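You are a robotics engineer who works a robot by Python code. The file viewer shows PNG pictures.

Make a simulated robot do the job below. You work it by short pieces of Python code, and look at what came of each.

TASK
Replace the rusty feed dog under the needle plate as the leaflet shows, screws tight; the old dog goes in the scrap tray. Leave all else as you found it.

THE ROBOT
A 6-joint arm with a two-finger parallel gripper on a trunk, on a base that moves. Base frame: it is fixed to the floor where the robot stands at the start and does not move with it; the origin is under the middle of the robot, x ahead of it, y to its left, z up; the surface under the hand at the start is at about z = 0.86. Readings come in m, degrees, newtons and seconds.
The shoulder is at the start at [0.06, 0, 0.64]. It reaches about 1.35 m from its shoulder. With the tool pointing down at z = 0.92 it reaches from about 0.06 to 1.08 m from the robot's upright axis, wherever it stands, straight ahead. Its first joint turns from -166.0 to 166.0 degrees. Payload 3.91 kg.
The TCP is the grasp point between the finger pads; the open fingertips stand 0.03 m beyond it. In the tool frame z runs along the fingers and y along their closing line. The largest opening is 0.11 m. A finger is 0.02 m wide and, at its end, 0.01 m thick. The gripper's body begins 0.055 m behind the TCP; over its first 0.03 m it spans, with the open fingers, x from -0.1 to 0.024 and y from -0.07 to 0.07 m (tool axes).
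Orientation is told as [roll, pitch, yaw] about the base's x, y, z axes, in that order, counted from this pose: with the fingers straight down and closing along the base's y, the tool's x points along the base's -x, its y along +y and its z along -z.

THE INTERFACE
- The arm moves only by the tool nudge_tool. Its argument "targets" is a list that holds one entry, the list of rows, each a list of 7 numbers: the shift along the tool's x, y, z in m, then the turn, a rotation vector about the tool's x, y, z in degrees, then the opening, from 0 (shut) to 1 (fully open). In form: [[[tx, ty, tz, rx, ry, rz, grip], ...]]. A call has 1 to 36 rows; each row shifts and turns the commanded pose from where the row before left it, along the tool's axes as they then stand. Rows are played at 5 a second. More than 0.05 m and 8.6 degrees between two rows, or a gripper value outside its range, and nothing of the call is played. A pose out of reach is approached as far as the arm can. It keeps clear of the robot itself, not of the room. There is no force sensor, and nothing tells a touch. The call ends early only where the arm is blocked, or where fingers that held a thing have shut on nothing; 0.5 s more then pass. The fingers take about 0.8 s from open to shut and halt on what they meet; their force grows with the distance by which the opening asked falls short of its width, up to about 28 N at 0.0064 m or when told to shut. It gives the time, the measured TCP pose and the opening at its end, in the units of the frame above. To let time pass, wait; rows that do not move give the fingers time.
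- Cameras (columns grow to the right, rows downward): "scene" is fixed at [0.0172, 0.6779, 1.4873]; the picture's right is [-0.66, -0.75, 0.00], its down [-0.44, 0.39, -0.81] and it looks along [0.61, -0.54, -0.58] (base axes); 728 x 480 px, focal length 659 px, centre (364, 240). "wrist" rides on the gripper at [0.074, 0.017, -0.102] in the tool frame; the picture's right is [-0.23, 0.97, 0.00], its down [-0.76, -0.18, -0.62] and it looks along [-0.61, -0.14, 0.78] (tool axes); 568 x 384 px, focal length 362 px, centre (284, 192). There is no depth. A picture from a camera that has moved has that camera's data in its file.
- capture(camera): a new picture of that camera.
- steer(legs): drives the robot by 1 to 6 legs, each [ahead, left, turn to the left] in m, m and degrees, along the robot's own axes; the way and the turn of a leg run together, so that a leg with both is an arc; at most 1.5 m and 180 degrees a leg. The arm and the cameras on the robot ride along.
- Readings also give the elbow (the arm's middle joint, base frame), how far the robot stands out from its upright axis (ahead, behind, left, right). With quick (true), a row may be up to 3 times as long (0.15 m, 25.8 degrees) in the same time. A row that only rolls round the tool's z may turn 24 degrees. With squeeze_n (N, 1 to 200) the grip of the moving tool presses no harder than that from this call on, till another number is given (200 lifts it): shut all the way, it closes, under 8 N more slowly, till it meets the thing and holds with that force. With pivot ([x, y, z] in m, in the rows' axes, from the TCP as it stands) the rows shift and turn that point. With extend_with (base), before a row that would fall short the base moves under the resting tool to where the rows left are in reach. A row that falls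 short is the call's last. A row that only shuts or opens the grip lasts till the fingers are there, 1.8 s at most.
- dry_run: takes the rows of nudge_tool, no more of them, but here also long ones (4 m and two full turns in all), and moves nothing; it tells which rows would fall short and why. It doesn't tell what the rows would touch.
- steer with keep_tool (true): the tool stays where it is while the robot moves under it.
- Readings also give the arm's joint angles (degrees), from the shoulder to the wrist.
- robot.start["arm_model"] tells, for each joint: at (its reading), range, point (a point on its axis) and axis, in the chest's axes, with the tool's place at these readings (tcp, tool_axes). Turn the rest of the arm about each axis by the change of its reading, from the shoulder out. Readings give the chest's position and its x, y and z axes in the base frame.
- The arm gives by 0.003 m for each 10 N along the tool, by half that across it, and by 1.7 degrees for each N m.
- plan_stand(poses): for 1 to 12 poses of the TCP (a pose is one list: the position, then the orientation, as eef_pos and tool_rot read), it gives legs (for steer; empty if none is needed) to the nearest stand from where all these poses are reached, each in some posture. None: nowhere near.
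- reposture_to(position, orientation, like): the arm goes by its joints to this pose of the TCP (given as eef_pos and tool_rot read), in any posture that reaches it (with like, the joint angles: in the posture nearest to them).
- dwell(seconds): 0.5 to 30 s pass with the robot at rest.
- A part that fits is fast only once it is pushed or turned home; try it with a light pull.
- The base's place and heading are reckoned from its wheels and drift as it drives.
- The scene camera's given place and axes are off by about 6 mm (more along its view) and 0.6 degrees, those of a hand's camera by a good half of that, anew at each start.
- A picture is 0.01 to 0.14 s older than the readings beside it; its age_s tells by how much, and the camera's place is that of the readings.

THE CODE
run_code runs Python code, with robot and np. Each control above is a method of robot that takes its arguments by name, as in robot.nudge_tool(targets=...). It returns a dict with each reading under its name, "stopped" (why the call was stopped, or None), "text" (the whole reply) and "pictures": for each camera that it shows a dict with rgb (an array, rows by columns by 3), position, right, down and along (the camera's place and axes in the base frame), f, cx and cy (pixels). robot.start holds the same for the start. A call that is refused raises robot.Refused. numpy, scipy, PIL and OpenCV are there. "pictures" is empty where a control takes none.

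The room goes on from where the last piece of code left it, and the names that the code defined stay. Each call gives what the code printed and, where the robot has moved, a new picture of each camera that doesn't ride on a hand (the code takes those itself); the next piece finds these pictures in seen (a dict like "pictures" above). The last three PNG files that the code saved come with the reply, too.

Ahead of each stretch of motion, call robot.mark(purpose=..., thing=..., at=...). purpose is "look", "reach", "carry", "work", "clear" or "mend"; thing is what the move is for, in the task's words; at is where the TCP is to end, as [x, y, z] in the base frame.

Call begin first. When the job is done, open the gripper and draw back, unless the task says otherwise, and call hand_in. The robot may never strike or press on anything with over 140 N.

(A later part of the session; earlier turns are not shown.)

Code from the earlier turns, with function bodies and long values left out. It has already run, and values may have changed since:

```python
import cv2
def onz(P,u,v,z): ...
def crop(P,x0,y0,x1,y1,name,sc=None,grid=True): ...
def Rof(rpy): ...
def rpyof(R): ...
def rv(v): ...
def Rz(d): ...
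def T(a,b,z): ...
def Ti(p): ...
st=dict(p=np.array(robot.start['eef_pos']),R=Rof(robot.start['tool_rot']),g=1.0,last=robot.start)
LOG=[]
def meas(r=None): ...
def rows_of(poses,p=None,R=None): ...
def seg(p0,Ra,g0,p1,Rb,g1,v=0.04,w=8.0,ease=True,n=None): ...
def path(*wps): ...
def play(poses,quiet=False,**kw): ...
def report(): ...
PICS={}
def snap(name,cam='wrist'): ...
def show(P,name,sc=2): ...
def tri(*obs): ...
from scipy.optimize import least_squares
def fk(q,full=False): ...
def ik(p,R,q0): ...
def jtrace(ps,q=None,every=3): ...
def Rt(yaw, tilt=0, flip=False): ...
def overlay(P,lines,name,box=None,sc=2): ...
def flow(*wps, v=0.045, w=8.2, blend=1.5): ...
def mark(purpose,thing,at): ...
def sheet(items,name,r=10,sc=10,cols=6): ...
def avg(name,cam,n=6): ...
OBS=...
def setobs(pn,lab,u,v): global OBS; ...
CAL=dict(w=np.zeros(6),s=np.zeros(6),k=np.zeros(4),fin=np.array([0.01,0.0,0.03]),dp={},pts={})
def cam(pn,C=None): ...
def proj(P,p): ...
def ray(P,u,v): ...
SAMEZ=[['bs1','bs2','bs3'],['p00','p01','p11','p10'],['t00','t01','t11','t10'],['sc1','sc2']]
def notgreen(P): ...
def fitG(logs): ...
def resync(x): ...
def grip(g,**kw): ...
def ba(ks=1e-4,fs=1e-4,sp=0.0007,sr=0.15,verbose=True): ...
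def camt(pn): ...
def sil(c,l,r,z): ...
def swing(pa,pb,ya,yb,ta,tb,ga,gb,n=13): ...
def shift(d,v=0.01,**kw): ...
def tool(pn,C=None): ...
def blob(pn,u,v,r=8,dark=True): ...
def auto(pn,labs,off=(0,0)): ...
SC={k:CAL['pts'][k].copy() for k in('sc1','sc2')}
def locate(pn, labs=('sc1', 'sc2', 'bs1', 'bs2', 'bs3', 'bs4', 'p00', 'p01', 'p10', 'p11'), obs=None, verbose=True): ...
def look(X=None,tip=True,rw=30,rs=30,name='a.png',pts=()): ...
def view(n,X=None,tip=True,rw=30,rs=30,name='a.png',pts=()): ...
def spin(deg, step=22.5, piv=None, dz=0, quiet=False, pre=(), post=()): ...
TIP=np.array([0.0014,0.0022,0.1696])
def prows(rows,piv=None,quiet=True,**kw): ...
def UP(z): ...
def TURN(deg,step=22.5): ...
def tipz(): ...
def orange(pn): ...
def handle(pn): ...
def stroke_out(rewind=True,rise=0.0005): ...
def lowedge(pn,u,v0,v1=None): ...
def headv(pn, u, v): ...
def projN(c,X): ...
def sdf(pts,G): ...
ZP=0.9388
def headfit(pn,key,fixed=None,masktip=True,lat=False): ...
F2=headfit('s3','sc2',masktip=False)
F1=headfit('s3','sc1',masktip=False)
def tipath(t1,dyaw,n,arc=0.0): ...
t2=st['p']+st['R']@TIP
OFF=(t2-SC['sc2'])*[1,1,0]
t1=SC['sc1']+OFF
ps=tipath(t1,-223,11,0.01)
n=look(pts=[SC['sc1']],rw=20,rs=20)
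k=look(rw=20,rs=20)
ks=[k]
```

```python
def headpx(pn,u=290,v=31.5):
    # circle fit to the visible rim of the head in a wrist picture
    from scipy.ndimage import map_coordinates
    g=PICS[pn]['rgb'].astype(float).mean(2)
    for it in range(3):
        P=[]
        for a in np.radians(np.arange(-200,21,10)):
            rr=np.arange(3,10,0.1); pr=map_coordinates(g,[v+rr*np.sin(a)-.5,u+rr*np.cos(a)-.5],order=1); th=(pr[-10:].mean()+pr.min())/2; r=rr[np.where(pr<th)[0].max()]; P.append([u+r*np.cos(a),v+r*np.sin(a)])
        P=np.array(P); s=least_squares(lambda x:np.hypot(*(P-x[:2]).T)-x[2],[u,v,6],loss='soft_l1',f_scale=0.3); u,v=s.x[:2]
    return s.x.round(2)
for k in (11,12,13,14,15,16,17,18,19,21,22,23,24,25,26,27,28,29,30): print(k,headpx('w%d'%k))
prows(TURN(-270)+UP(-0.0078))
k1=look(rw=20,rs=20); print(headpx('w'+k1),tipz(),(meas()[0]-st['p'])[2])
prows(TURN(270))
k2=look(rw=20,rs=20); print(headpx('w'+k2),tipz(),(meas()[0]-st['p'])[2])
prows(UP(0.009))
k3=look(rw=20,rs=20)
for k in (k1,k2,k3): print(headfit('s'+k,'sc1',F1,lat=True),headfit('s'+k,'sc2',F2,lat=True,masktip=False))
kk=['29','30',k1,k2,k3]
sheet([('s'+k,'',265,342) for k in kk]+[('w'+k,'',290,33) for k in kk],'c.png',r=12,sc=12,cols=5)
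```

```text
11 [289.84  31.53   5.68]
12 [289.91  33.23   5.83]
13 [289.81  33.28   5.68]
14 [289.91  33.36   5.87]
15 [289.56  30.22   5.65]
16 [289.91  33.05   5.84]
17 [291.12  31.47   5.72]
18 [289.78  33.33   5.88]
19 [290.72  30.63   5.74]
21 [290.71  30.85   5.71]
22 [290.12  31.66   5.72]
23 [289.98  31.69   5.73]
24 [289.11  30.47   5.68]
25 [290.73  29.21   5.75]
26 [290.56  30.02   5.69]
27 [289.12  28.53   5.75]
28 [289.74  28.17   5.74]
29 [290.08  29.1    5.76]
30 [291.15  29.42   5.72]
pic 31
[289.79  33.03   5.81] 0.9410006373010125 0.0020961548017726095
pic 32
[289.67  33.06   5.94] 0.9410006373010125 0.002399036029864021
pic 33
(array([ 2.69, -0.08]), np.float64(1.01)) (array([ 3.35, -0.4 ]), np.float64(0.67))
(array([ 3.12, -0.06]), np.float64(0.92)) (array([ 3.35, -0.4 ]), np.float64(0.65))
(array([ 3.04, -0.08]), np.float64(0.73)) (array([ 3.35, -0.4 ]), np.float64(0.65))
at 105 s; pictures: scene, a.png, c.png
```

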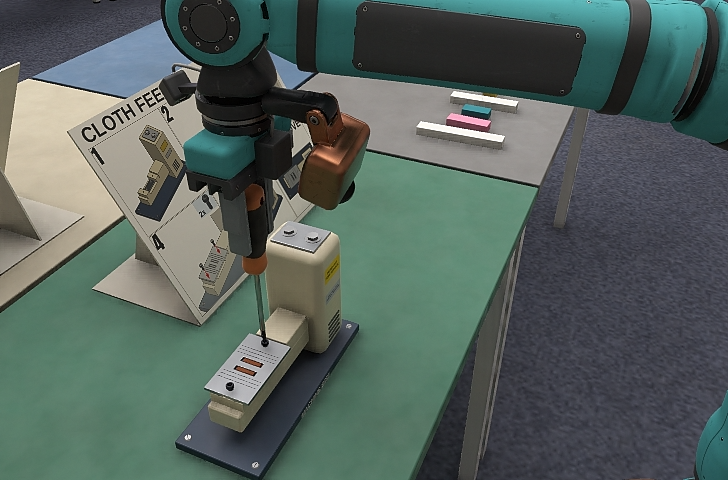

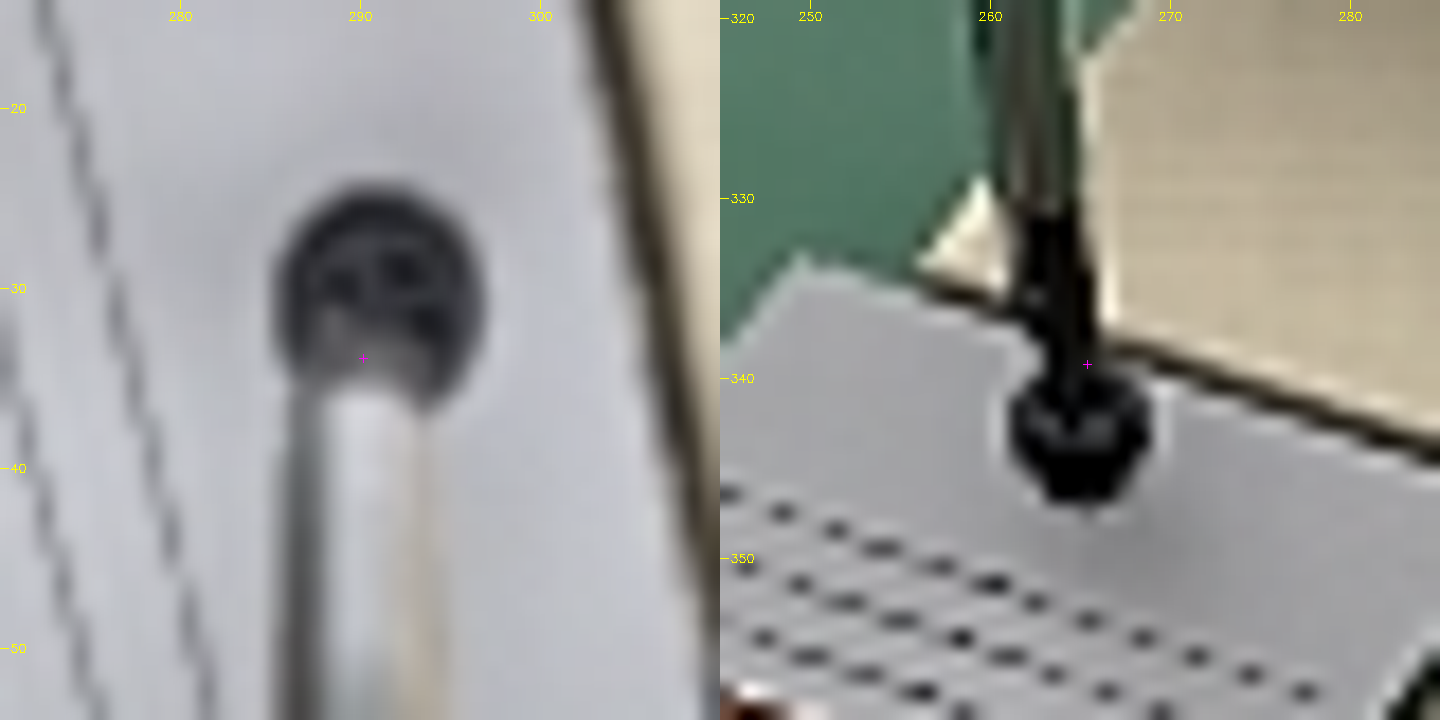

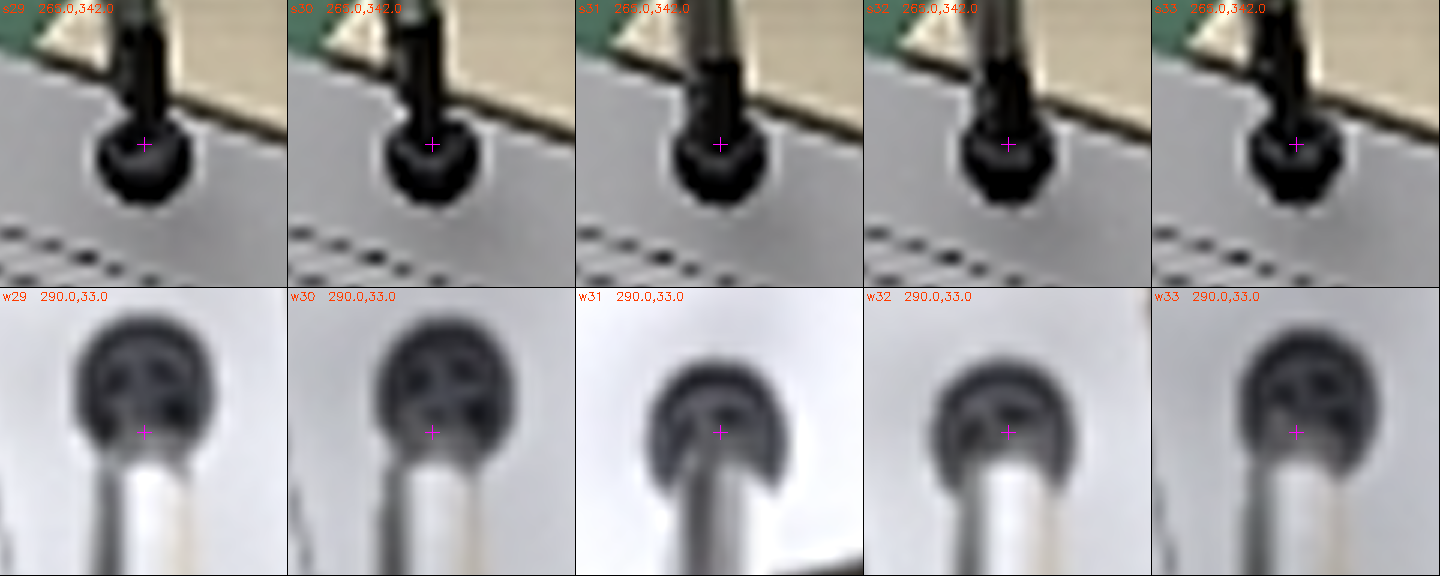

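```python
prows(TURN(-270)+UP(-0.0085))
k1=look(rw=20,rs=20); print(headpx('w'+k1),tipz(),(meas()[0]-st['p'])[2])
prows(TURN(270))
k2=look(rw=20,rs=20); print(headpx('w'+k2),tipz(),(meas()[0]-st['p'])[2])
prows(UP(0.009))
k3=look(rw=20,rs=20)
for k in (k1,k2,k3): print(headfit('s'+k,'sc1',F1,lat=True),headfit('s'+k,'sc2',F2,lat=True,masktip=False))
kk=['30','33',k1,k2,k3]
sheet([('s'+k,'',265,342) for k in kk]+[('w'+k,'',290,33) for k in kk],'c.png',r=12,sc=12,cols=5)
```

```text
pic 34
[289.77  32.53   5.73] 0.9415006368801588 0.0028961552226263176
pic 35
[289.71  32.87   5.88] 0.9415006368801588 0.0028990364507177624
pic 36
(array([ 3.18, -0.06]), np.float64(0.85)) (array([ 3.36, -0.4 ]), np.float64(0.67))
(array([3.07, 0.26]), np.float64(0.96)) (array([ 3.35, -0.4 ]), np.float64(0.65))
(array([2.63, 0.26]), np.float64(0.84)) (array([ 3.35, -0.4 ]), np.float64(0.66))
at 112 s; pictures: scene, a.png, c.png
```

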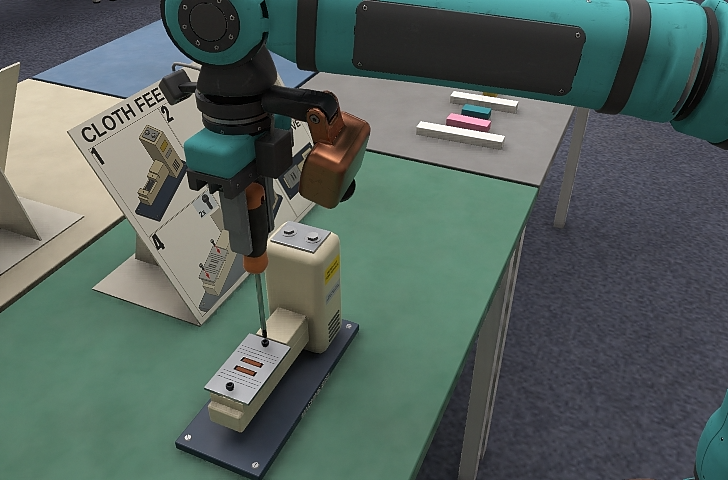

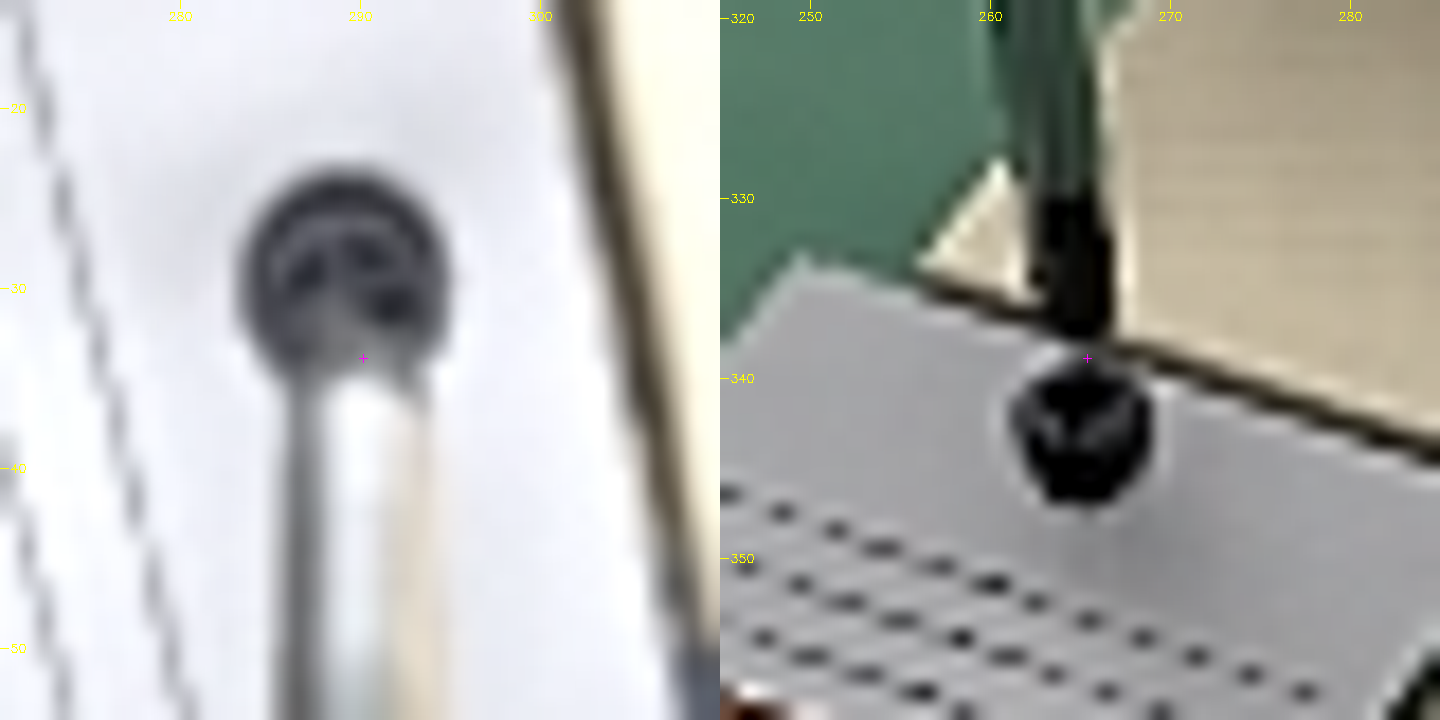

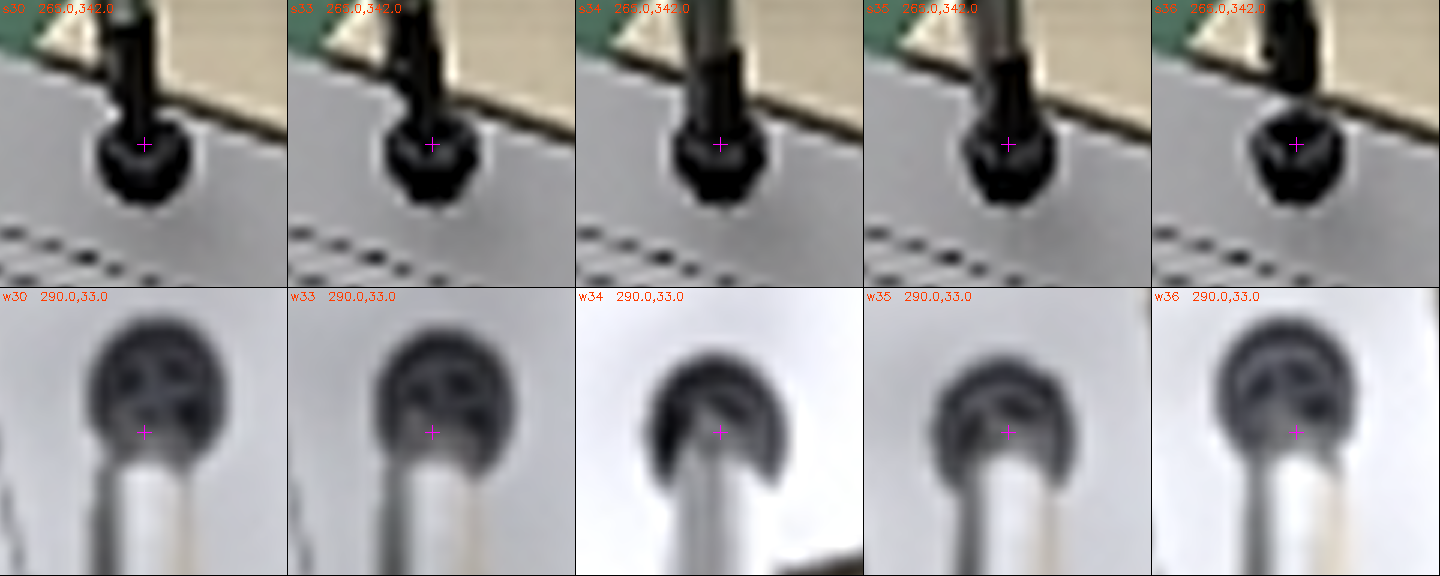

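```python
def withj7(p,R,j7,q0):
    q,e=ik(p,R,q0); return R@rv([0,0,j7-q[6]])
HPc,HRc=LOG[10][0].copy(),LOG[10][1].copy()
HR2=HRc@rv([0,0,180])@rv([0,-0.9,0]); HP2=HPc+[0,0,0.001]
print(HPc+HRc@TIP,HP2+HR2@TIP)
pA=T(.475,.09,1.17); pB=T(.425,-.28,1.02)
RA=withj7(pA,Rt(35,12),-155,[-35,-20,0,100,5,85,0]); RB=withj7(pB,Rt(12,70),-141,[33,-21,0,131,78,66,-100])
ps=flow(dict(p=st['p']+T(-.02,0.005,.02)),dict(p=pA,R=RA),dict(p=pB,R=RB),dict(p=HP2+[0,0,0.04],R=HR2),dict(p=HP2+[0,0,0.008],v=0.025),blend=2)
jtrace(ps); print(np.array([Ti(p+R@TIP) for p,R,g in ps]).round(3)); print(robot.dry_run(targets=[rows_of(ps)])['text'])
```

```text
[ 0.6753 -0.0353  0.8655] [ 0.6726 -0.0318  0.8664]
0 [0.609 0.143 1.127] [ -42.   -1.   85.    0.   95. -162.] 
3 [0.508 0.105 1.162] [ -39.  -13.   94.    3.   91. -156.] 
6 [0.468 0.038 1.149] [ -26.  -21.  102.   15.   84. -153.] 
9 [ 0.458 -0.035  1.119] [  -9.  -25.  110.   30.   78. -153.] 
12 [ 0.448 -0.108  1.09 ] [   8.  -26.  117.   46.   75. -152.] 
15 [ 0.438 -0.181  1.06 ] [  21.  -26.  123.   59.   72. -149.] 
18 [ 0.429 -0.253  1.031] [  31.  -24.  128.   71.   69. -144.] 
21 [ 0.427 -0.304  0.984] [  36.  -19.  133.   83.   70. -138.] 
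24 [ 0.43  -0.341  0.928] [  39.  -11.  137.   94.   76. -131.] 
27 [ 0.431 -0.35   0.884] [  39.   -7.  140.   97.   78. -133.] 
[[ 0.611  0.141  0.957]
 [ 0.589  0.139  0.971]
 [ 0.559  0.13   0.984]
 [ 0.53   0.118  0.994]
 [ 0.511  0.106  0.999]
 [ 0.508  0.093  0.996]
 [ 0.511  0.079  0.99 ]
 [ 0.516  0.064  0.985]
 [ 0.521  0.048  0.982]
 [ 0.527  0.03   0.979]
 [ 0.533  0.01   0.976]
 [ 0.54  -0.011  0.974]
 [ 0.547 -0.034  0.973]
 [ 0.553 -0.059  0.972]
 [ 0.559 -0.085  0.971]
 [ 0.565 -0.114  0.97 ]
 [ 0.57  -0.144  0.968]
 [ 0.574 -0.176  0.966]
 [ 0.578 -0.209  0.963]
 [ 0.58  -0.237  0.959]
 [ 0.583 -0.254  0.95 ]
 [ 0.586 -0.265  0.941]
 [ 0.589 -0.276  0.931]
 [ 0.592 -0.289  0.922]
 [ 0.595 -0.303  0.912]
 [ 0.596 -0.311  0.896]
 [ 0.596 -0.313  0.88 ]
 [ 0.596 -0.313  0.874]]
every row is in reach
at 112 s; pictures: scene
```

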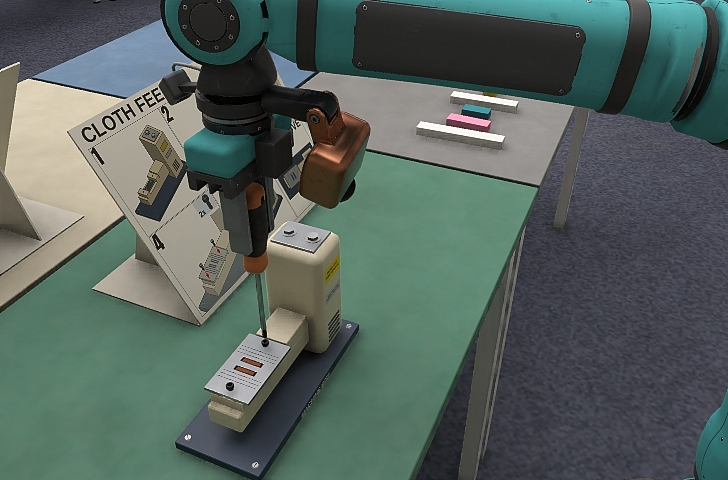

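```python
mark('carry','screwdriver',HP2)
play(flow(dict(p=st['p']+T(-.02,0.005,.02)),dict(p=pA,R=RA),dict(p=pB,R=RB),dict(p=HP2+[0,0,0.04],R=HR2),dict(p=HP2+[0,0,0.008],v=0.025),dict(p=HP2,v=0.005),blend=2))
k=look(X=HP2+HR2@[0,0,0.07],rw=120,rs=90,name='b.png')
mark('clear','screwdriver',HP2+[0,0,0.05])
grip(0.46)
k=look(X=HP2+HR2@[0,0,0.07],rw=120,rs=90)
```

```text
t 118.8 pos [ 0.5392 -0.1335  0.8764] tab [ 0.4323 -0.3489  0.8764] rot [2.1, -87.4, 34.5] grip 0.0332 
  err mm(tab) [1.3384 1.3038 0.4769] deg [ 0.12 -0.11 -0.3 ] j [39.4, -6.5, 0.0, 140.4, 97.8, 78.3, -134.4]
pic 37
t 119.3 pos [ 0.5393 -0.1334  0.8764] tab [ 0.4324 -0.3488  0.8764] rot [3.5, -87.2, 33.5] grip 0.051 
  err mm(tab) [1.4713 1.3522 0.4769] deg [0.07 0.1  0.1 ] j [39.3, -6.5, 0.0, 140.4, 97.8, 78.3, -134.4]
pic 38
at 119 s; pictures: scene, b.png, a.png
```

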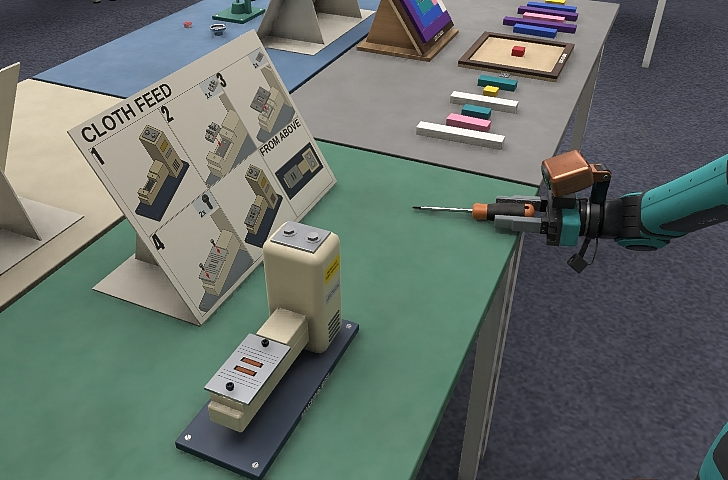

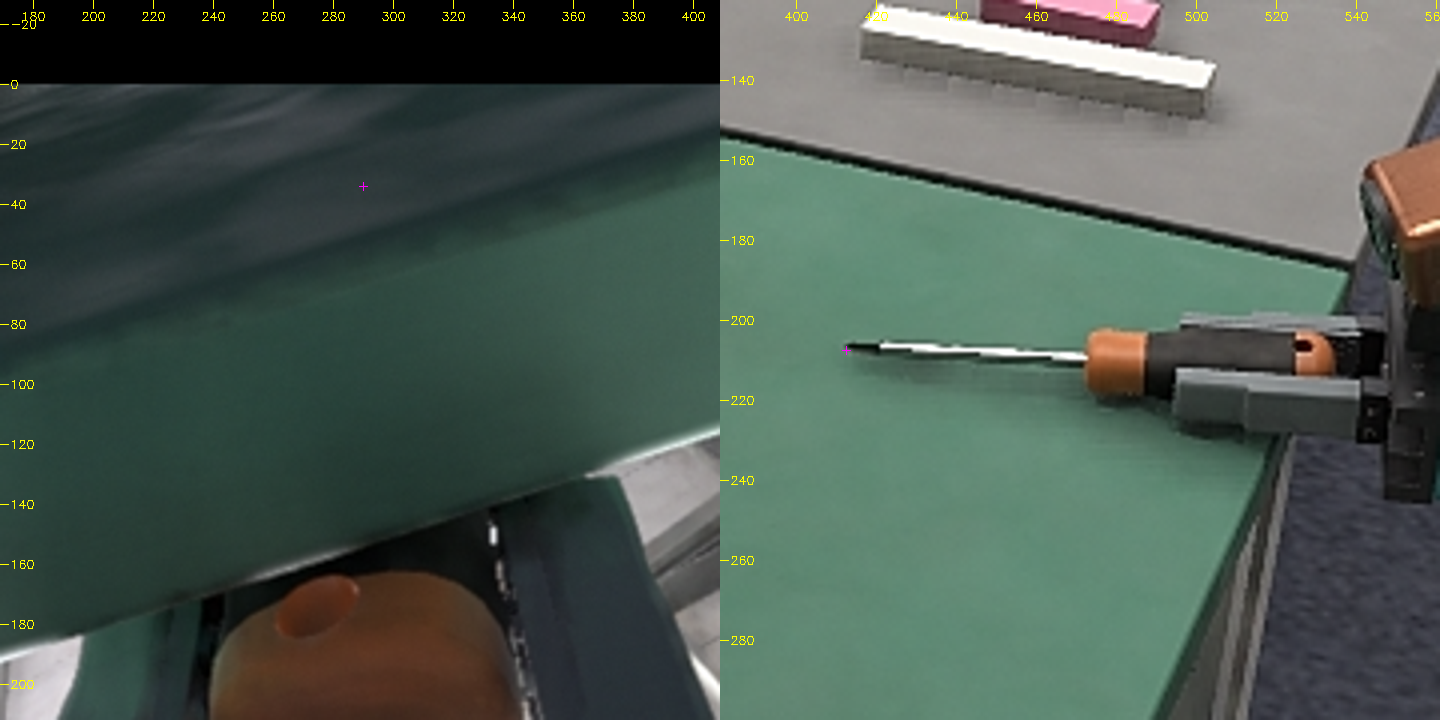

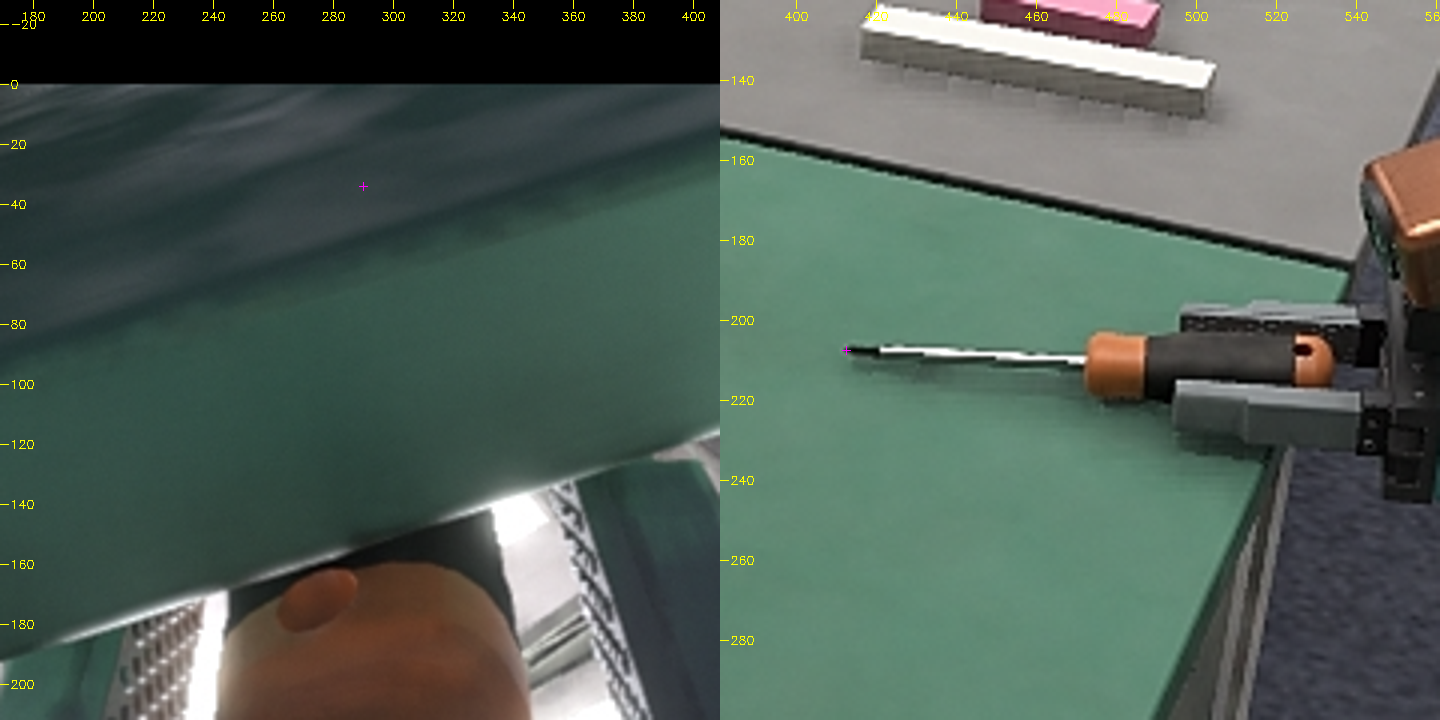

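```python
RM=Rt(89)
G2=SC['sc2'].copy(); G2[2]=0.9692
ps=flow(dict(p=HP2+T(-0.005,0,0.045)),dict(p=T(.425,-.26,1.0),R=Rt(12,62)@rv([0,0,-8]),g=0.35),dict(p=T(.45,.10,1.07),R=Rt(55,8),g=0.22),dict(p=G2+T(-0.02,0,0.06),R=Rt(85)),dict(p=G2+[0,0,0.022],R=RM,v=0.03),blend=2)
jtrace(ps)
mark('reach','outer screw',G2)
play(ps)
k=look(X=SC['sc2'],tip=False,rw=60,rs=60,pts=[SC['sc2']+[0,0,0.003]]); show(PICS['w'+k],'b.png')
```

```text
0 [ 0.43  -0.35   0.886] [  40.   -7.  140.   97.   78. -133.] 
3 [ 0.425 -0.3    0.965] [  36.  -19.  134.   81.   68. -115.] 
6 [ 0.429 -0.196  1.012] [ 20. -28. 128.  53.  61. -91.] 
9 [ 0.438 -0.069  1.037] [ -7. -30. 121.  25.  65. -64.] 
12 [0.447 0.058 1.062] [-33. -23. 112.   8.  79. -44.] 
15 [0.518 0.15  1.052] [-44. -11. 103.   3.  85. -49.] 
18 [0.607 0.21  1.015] [-48.   0.  96.   0.  84. -63.] 
20 [0.621 0.211 0.991] [-48.   2.  97.   0.  82. -66.] 
t 124.8 pos [0.4743 0.4527 0.9921] tab [0.6212 0.2098 0.9921] rot [0.0, 0.1, 114.0] grip 0.0248 
  err mm(tab) [ 0.0538 -1.4547  0.9   ] deg [-0.09 -0.04 -0.  ] j [-47.7, 1.6, 0.0, 96.5, -0.2, 81.8, -66.3]
pic 39
at 125 s; pictures: scene, a.png, b.png
```

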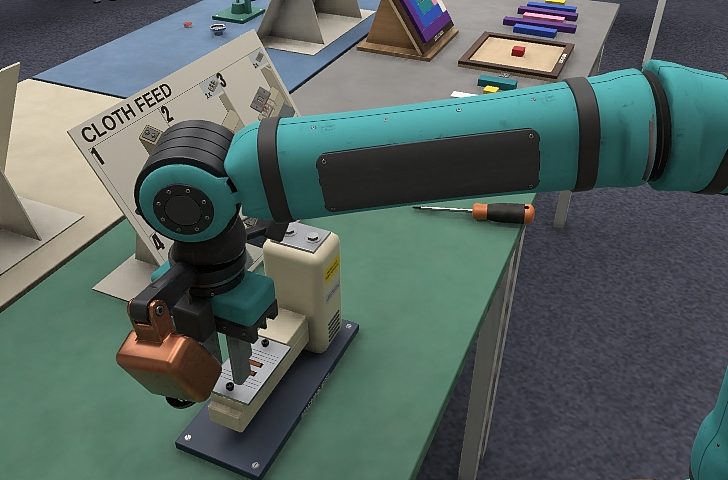

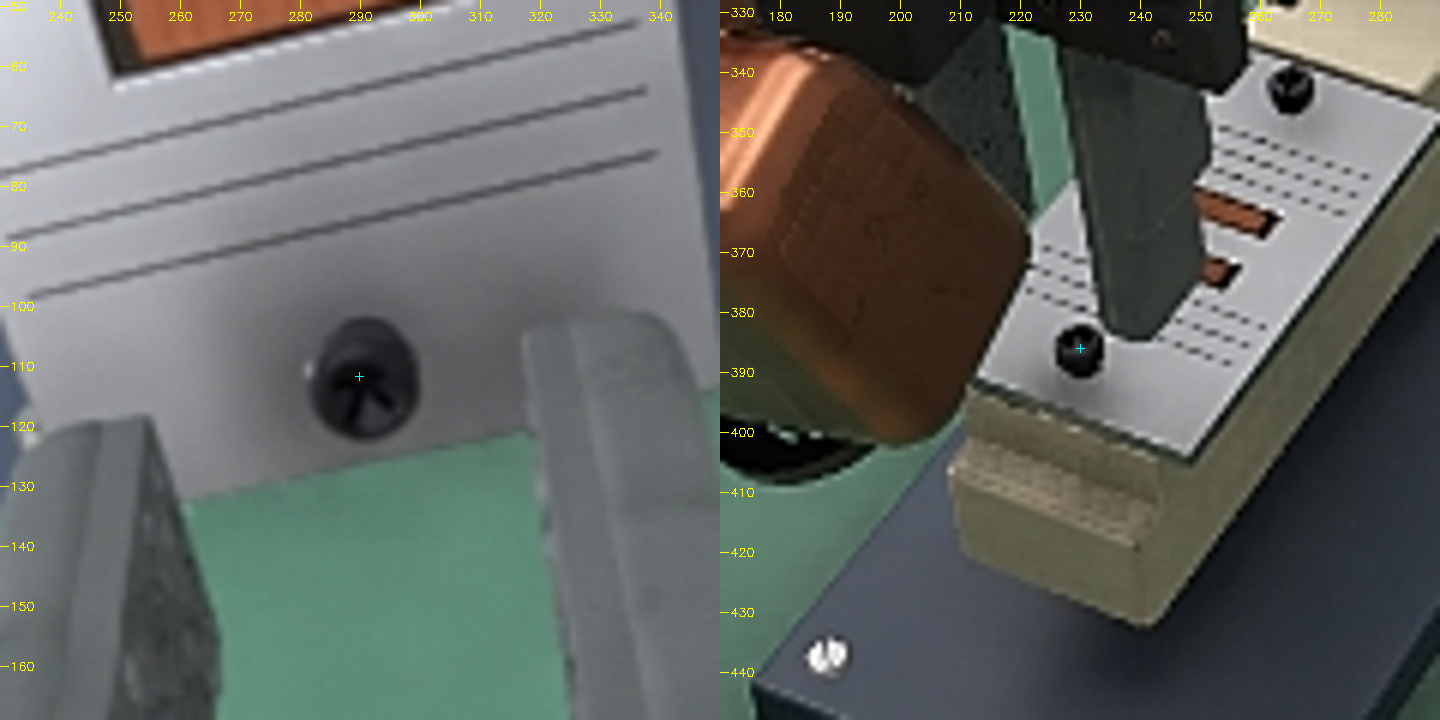

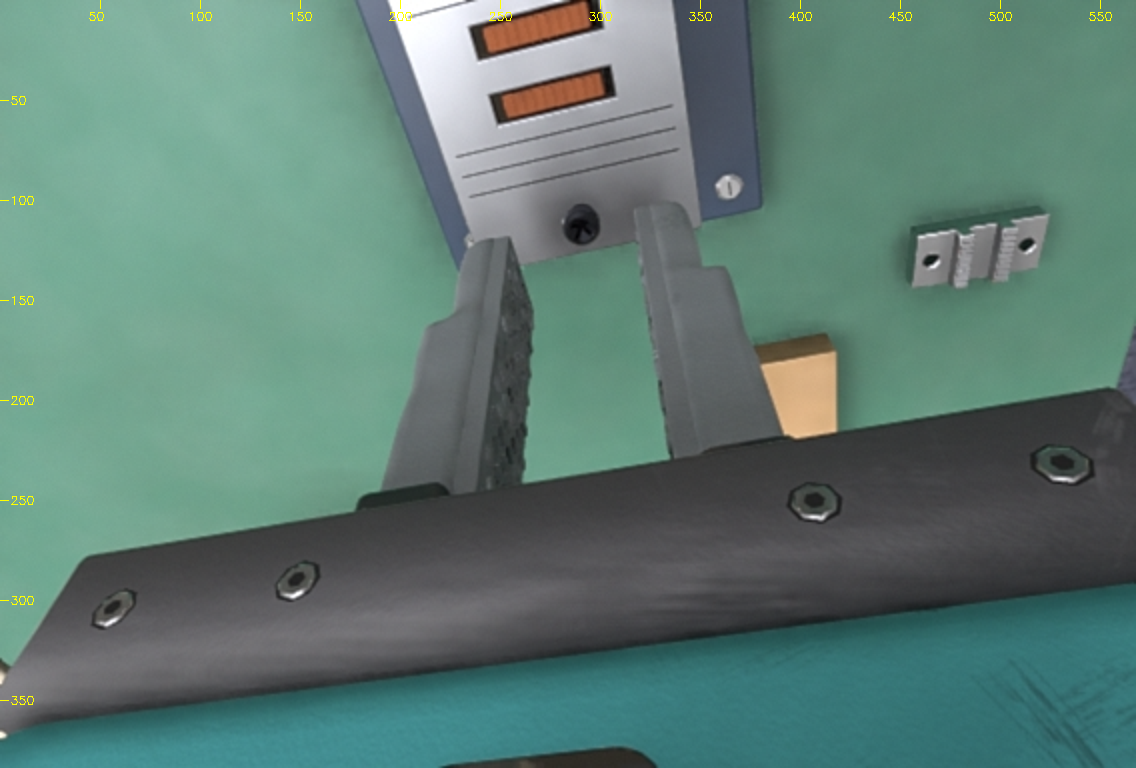

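```python
G2b=G2+RM@[0,0.00045,0]
play(flow(dict(p=G2b,v=0.012,g=0.17)))
k=look(X=SC['sc2'],tip=False,rw=60,rs=40,pts=[st['p']+RM@[0,0,0.0255]])
print(blob('w'+k,*proj(cam('w'+k),st['p']+RM@[0,0,0.0255]),r=16),proj(cam('w'+k),st['p']+RM@[0,0,0.0255]))
```

```text
t 125.9 pos [0.4732 0.4542 0.972 ] tab [0.6208 0.2117 0.972 ] rot [0.0, 0.2, 114.0] grip 0.0196 
  err mm(tab) [0.1407 0.3618 2.8   ] deg [-0.18 -0.08 -0.  ] j [-47.8, 1.8, 0.0, 98.6, -0.2, 79.6, -66.2]
pic 40
(np.float64(289.62), np.float64(135.15)) [290.5919 135.1998]
at 126 s; pictures: scene, a.png
```

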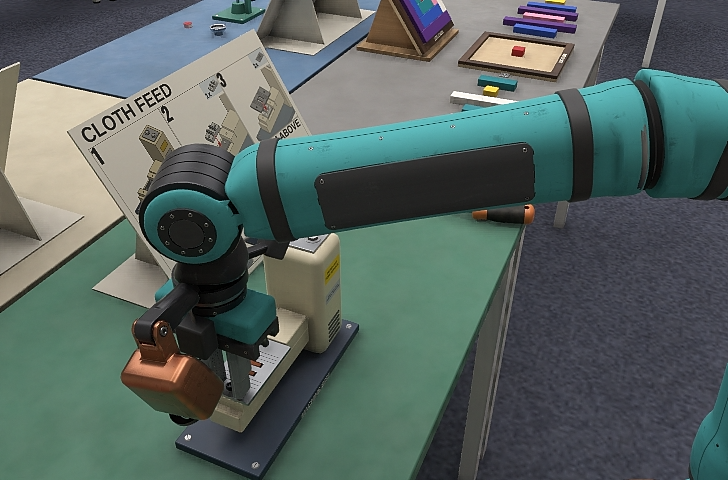

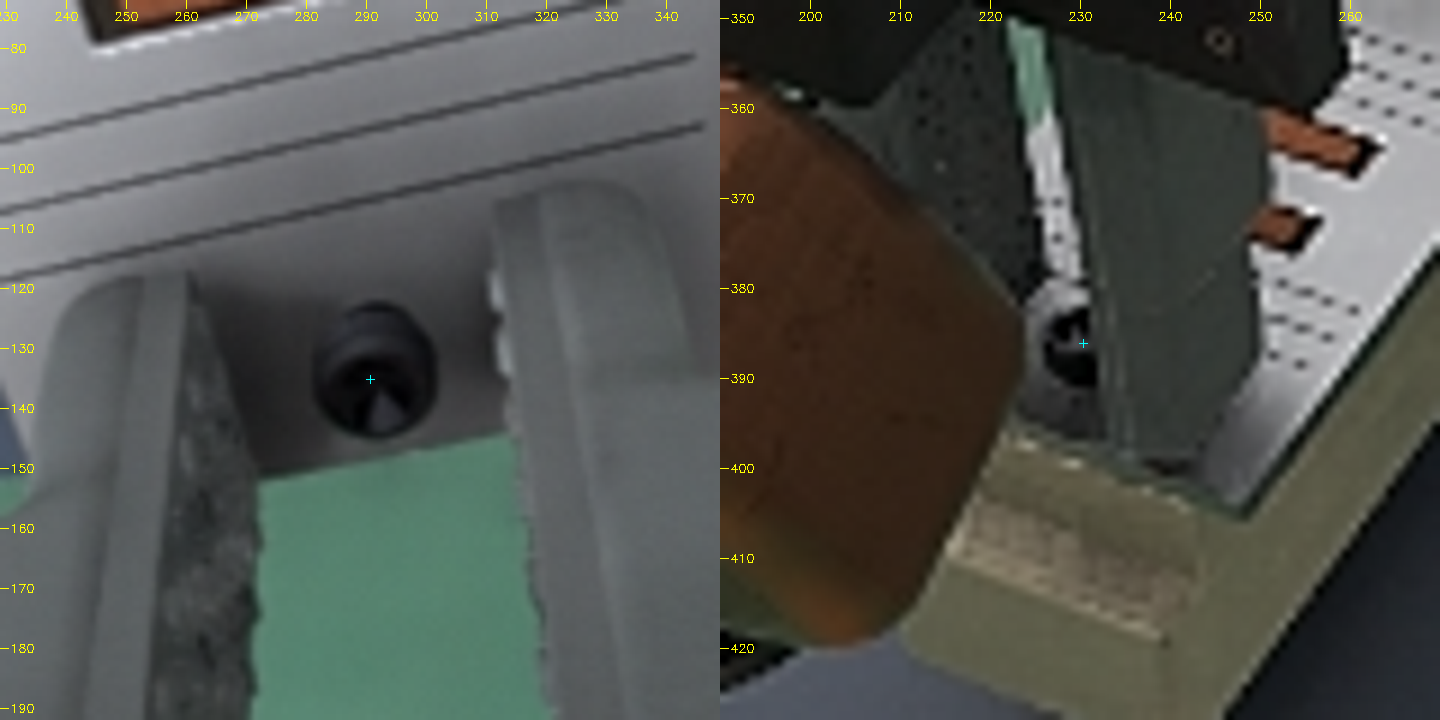

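```python
def corner(pn,u,v,w=4):
    g=cv2.cvtColor(PICS[pn]['rgb'],cv2.COLOR_RGB2GRAY); u,v=cv2.cornerSubPix(g,np.array([[[u-.5,v-.5]]],np.float32),(w,w),(-1,-1),(3,30,0.01))[0,0]+0.5; return float(u),float(v)
new=[]
for l,uv in dict(q1=(249,62.3),q2=(307.7,48.3),q3=(245.5,46),q4=(305.5,32.5),q5=(239,29.5),q6=(301.5,14.5)).items():
    uv=corner('w39',*uv,3); new.append(('w39',l,*uv)); CAL['pts'][l]=onz(cam('w39'),*uv,ZP)
    for pn in('w40','w2','w10'): new.append((pn,l,*corner(pn,*proj(cam(pn),CAL['pts'][l]),3 if pn=='w40' else 2)))
CAL['pts']['d2']=onz(cam('w10'),157.8,95.6,0.8677)
for pn in('w39','w40'):
    new+=[(pn,'bs2',*blob(pn,*proj(cam(pn),CAL['pts']['bs2']),r=10,dark=False))]+[(pn,l,*blob(pn,*proj(cam(pn),CAL['pts'][l]),r=7)) for l in('d1','d2')]
sheet(new,'a.png',cols=8,r=9,sc=10); show(PICS['w40'],'b.png')
```

```text
at 126 s; pictures: a.png, b.png
```

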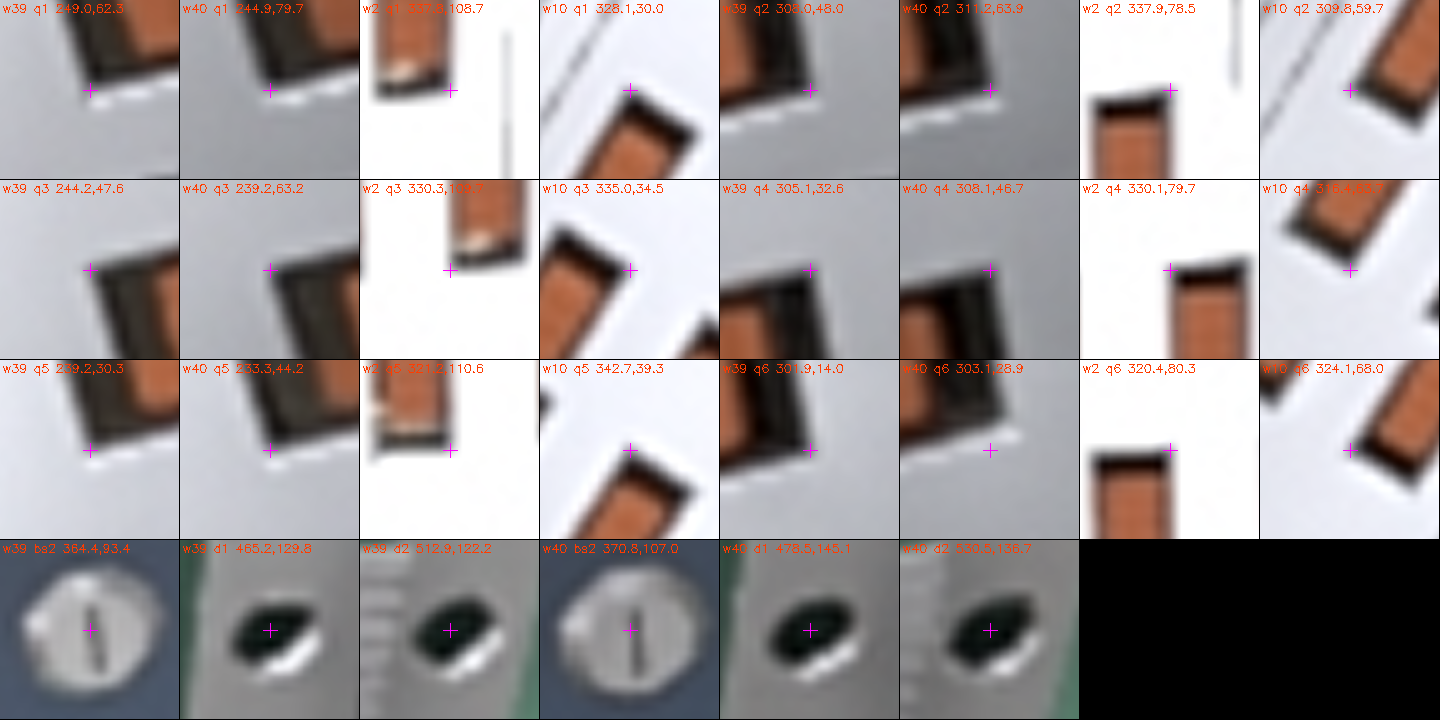

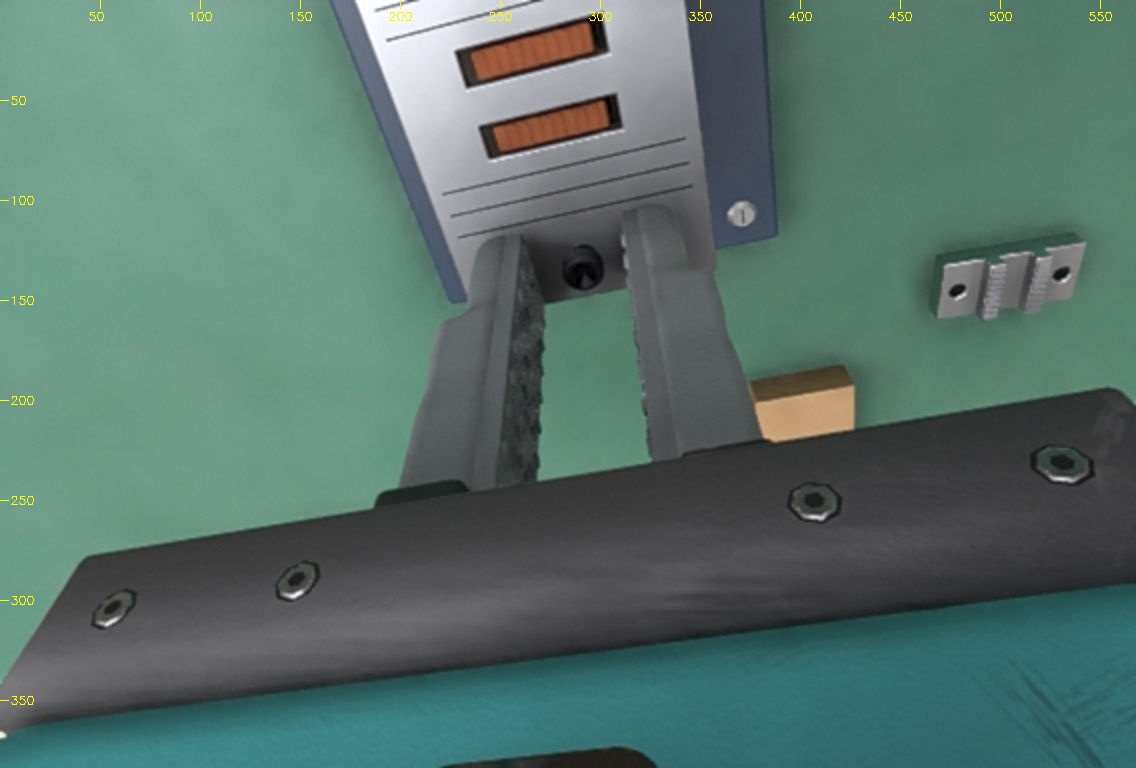

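```python
for o in new:
    if o[:2]==('w40','q6'): continue
    if o[1][0]=='d': o=(o[0],o[1],o[2]+0.5,o[3]+1.0)
    setobs(*o)
SAMEZ[1]+=['q1','q2','q3','q4','q5','q6']; SAMEZ.append(['d1','d2'])
for o in [('w39','k00',418,175.3),('w40','k00',426.8,192.3),('w39','fL+',254.3,118.3),('w39','fL-',266.7,155),('w39','fR+',316.8,104.3)]: setobs(*o)
LOOSE={'0':[3,3,3,2,2,2],'40':[1,1,4,1,1,1]}
def ba(fs=1e-4,sp=0.0005,sr=0.08,verbose=True,only=None):
    cnt={}
    for o in OBS: cnt[o[1]]=cnt.get(o[1],0)+1
    labs=[l for l in cnt if l[0]!='f' and cnt[l]>1]; use=[o for o in OBS if o[1][0]=='f' or o[1] in labs]
    pns=sorted({o[0] for o in use}); dps=sorted({p[1:] for p in pns},key=int); use.sort(key=lambda o:pns.index(o[0]))
    X0=[CAL['pts'][l] if l in CAL['pts'] else tri(*[((camt if l[0]=='g' else cam)(o[0]),o[2],o[3]) for o in use if o[1]==l])[0] for l in labs]
    CAL['k'][:2]=0
    x0=np.r_[CAL['w'],CAL['s'],CAL['k'],CAL['fin'],np.ravel([CAL['dp'].get(d,np.zeros(6)) for d in dps]),np.ravel(X0)]
    by={p:[o for o in use if o[0]==p] for p in pns}; uv={p:np.array([o[2:] for o in by[p]]) for p in pns}; sg={p:np.array([[0.6 if o[1][0] in 'fglk' else 0.35] for o in by[p]]) for p in pns}
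    def un(x):
        n=19+6*len(dps); return dict(w=x[:6],s=x[6:12],k=x[12:16],fin=x[16:19],dp=dict(zip(dps,x[19:n].reshape(-1,6))),pts=dict(zip(labs,x[n:].reshape(-1,3))))
    def f(x):
        C=un(x); r=[]
        for pn in pns:
            tp,tR=tool(pn,C); X=[]
            for _,l,u,v in by[pn]:
                if l[0]=='f': X.append(tp+tR@np.array([C['fin'][0]*(1 if l[2]=='+' else -1),(PICS[pn]['gw']/2+C['fin'][1])*(1 if l[1]=='R' else -1),C['fin'][2]]))
                elif l[0]=='g': X.append(tp+tR@C['pts'][l])
                else: X.append(C['pts'][l])
            r.append(((projN(cam(pn,C),np.array(X))-uv[pn])/sg[pn]).ravel())
        r+=[C['w']/([.002,.002,.004]+[.25]*3),C['s']/([.005]*3+[.45]*3),C['k']/[1e-4,1e-4,fs,fs],(C['fin']-[.01,0,.03])/[.002,.001,.002]]
        for d in dps: r.append(C['dp'][d]/([sp]*3+[sr]*3)/LOOSE.get(d,1))
        for gp in SAMEZ:
            z=np.array([C['pts'][l][2] for l in gp if l in C['pts']])
            if len(z): r.append((z-z.mean())/0.0002)
        return np.concatenate(r)
    s=least_squares(f,x0,x_scale='jac',loss='soft_l1',f_scale=2.0,max_nfev=10); C=un(s.x.copy())
    for k in C:
        if isinstance(C[k],dict): CAL[k].update(C[k])
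        else: CAL[k]=C[k]
    sd=un(np.sqrt(np.diag(np.linalg.inv(s.jac.T@s.jac))))
    print('cost',s.cost,'n',len(s.fun)-len(x0)); 
    for k in('w','s','k','fin'): print(k,C[k],'+-',sd[k])
    if verbose:
        for d in dps[-6:]: print(d,(Ti(C['dp'][d][:3])*1000).round(1),C['dp'][d][3:].round(2))
        for l in (only or labs): print(l,C['pts'][l] if l[0]=='g' else Ti(C['pts'][l]),(sd['pts'][l]*1000).round(1))
    print([(o[0],o[1],e.round(1)) for o,e in zip(use,s.fun[:2*len(use)].reshape(-1,2)) if np.abs(e).max()>2.5])
ba(fs=0.01,only=['sc1','sc2','p01','d1','d2','k00'])
ba(only=['sc1','sc2','p00','p01','p10','p11','q1','q2','q3','q4','q5','q6','d1','d2','k00','gt2'])
```

```text
cost 46.16111525377813 n 176
w [ 0.0014 -0.0028 -0.0071 -0.0639 -0.1008  0.0734] +- [0.0004 0.0002 0.0011 0.0967 0.0722 0.07  ]
s [ 0.0007 -0.003   0.0004 -0.0302  0.6364  0.025 ] +- [0.0024 0.0022 0.0023 0.0776 0.069  0.0897]
k [ 0.     -0.     -0.0021  0.0068] +- [0.0001 0.0001 0.0031 0.0047]
fin [0.0094 0.0009 0.029 ] +- [0.0001 0.0002 0.0008]
8 [-0.1  0.1  0. ] [ 0.01 -0.    0.02]
9 [-0.1  0.  -0.1] [-0.  0.  0.]
10 [-0.2  0.3  0.3] [-0.02  0.01 -0.01]
11 [ 0.1 -0.1  0.4] [ 0.01 -0.01  0.01]
39 [ 0.1 -0.5  0.2] [0.   0.04 0.04]
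40 [0.7 0.3 0.1] [0.01 0.01 0.02]
sc1 [0.6195 0.1395 0.9407] [0.3 0.3 0.8]
sc2 [0.6209 0.2115 0.9407] [0.3 0.3 0.8]
p01 [0.5929 0.2217 0.9391] [0.3 0.3 0.8]
d1 [0.5088 0.2933 0.8684] [0.5 0.4 0.9]
d2 [0.476  0.2952 0.8684] [0.6 0.4 0.9]
k00 [0.5445 0.3221 0.8729] [0.5 0.5 1. ]
[]
cost 66.74296398168644 n 176
w [ 0.0014 -0.0028 -0.0072 -0.0513 -0.0984  0.0747] +- [0.0004 0.0002 0.0008 0.0812 0.0716 0.0709]
s [ 0.0009 -0.0036  0.0002 -0.015   0.6509  0.0152] +- [0.0012 0.001  0.0015 0.0682 0.0708 0.0901]
k [-0.      0.     -0.      0.0001] +- [0.0001 0.0001 0.0001 0.0001]
fin [0.0094 0.0009 0.029 ] +- [0.0001 0.0001 0.0008]
8 [-0.2  0.2  0.1] [ 0.02 -0.    0.04]
9 [-0.2 -0.1  0.1] [ 0. -0. -0.]
10 [-0.1  0.4  0.4] [ 0. -0.  0.]
11 [0.2 0.  0.4] [ 0.03 -0.02  0.01]
39 [ 0.1 -0.5  0.2] [-0.01  0.05  0.05]
40 [0.7 0.3 0.1] [0.   0.01 0.03]
sc1 [0.6195 0.1396 0.9406] [0.3 0.3 0.8]
sc2 [0.621  0.2116 0.9406] [0.3 0.3 0.8]
p00 [0.5914 0.1298 0.9391] [0.4 0.3 0.8]
p01 [0.593  0.2218 0.939 ] [0.3 0.3 0.8]
p10 [0.647  0.129  0.9391] [0.3 0.3 0.8]
p11 [0.6488 0.221  0.939 ] [0.4 0.4 0.8]
q1 [0.6336 0.1855 0.9391] [0.3 0.3 0.8]
q2 [0.607  0.1859 0.9391] [0.3 0.3 0.8]
q3 [0.6337 0.1788 0.9391] [0.3 0.3 0.8]
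q4 [0.6069 0.1794 0.9392] [0.3 0.3 0.8]
q5 [0.6335 0.1715 0.9392] [0.3 0.3 0.8]
q6 [0.6067 0.1719 0.9392] [0.3 0.3 0.8]
d1 [0.509  0.2933 0.8683] [0.4 0.4 0.9]
d2 [0.4762 0.2952 0.8683] [0.6 0.4 0.9]
k00 [0.5445 0.322  0.8729] [0.5 0.5 1. ]
gt2 [0.0018 0.0025 0.1695] [0.5 0.5 1.1]
[('s3', 'p11', array([ 0.3, -2.7])), ('s3', 't00', array([-2.1,  2.7]))]
at 126 s; pictures: none, as the robot has not moved
```

```python
grip(0,squeeze_n=14)
k=look(X=st['p']+RM@[0,0,0.03],tip=False,rw=45,rs=40,name='b.png')
mark('carry','outer screw',T(0.565,0.47,0.92))
play(flow(dict(p=st['p']+[0,0,0.005],v=0.004),dict(p=st['p']+[0,0,0.028],v=0.012)))
k=look(X=st['p']+RM@[0,0,0.04],tip=False,rw=45,rs=40)
```

```text
t 126.6 pos [0.4732 0.4532 0.9705] tab [0.6204 0.2108 0.9705] rot [-0.2, 0.1, 114.0] grip 0.0082 
  err mm(tab) [-0.2819 -0.5445  1.3   ] deg [-0.01 -0.22  0.  ] j [-47.8, 1.7, 0.0, 98.7, -0.2, 79.3, -66.2]
pic 41
t 128.1 pos [0.4736 0.4536 0.9981] tab [0.6209 0.2109 0.9981] rot [-0.3, 0.0, 114.0] grip 0.0081 
  err mm(tab) [ 0.2496 -0.3511  0.9   ] deg [ 0.12 -0.27 -0.  ] j [-47.8, 1.4, 0.0, 96.1, -0.2, 82.2, -66.2]
pic 42
at 128 s; pictures: scene, b.png, a.png
```

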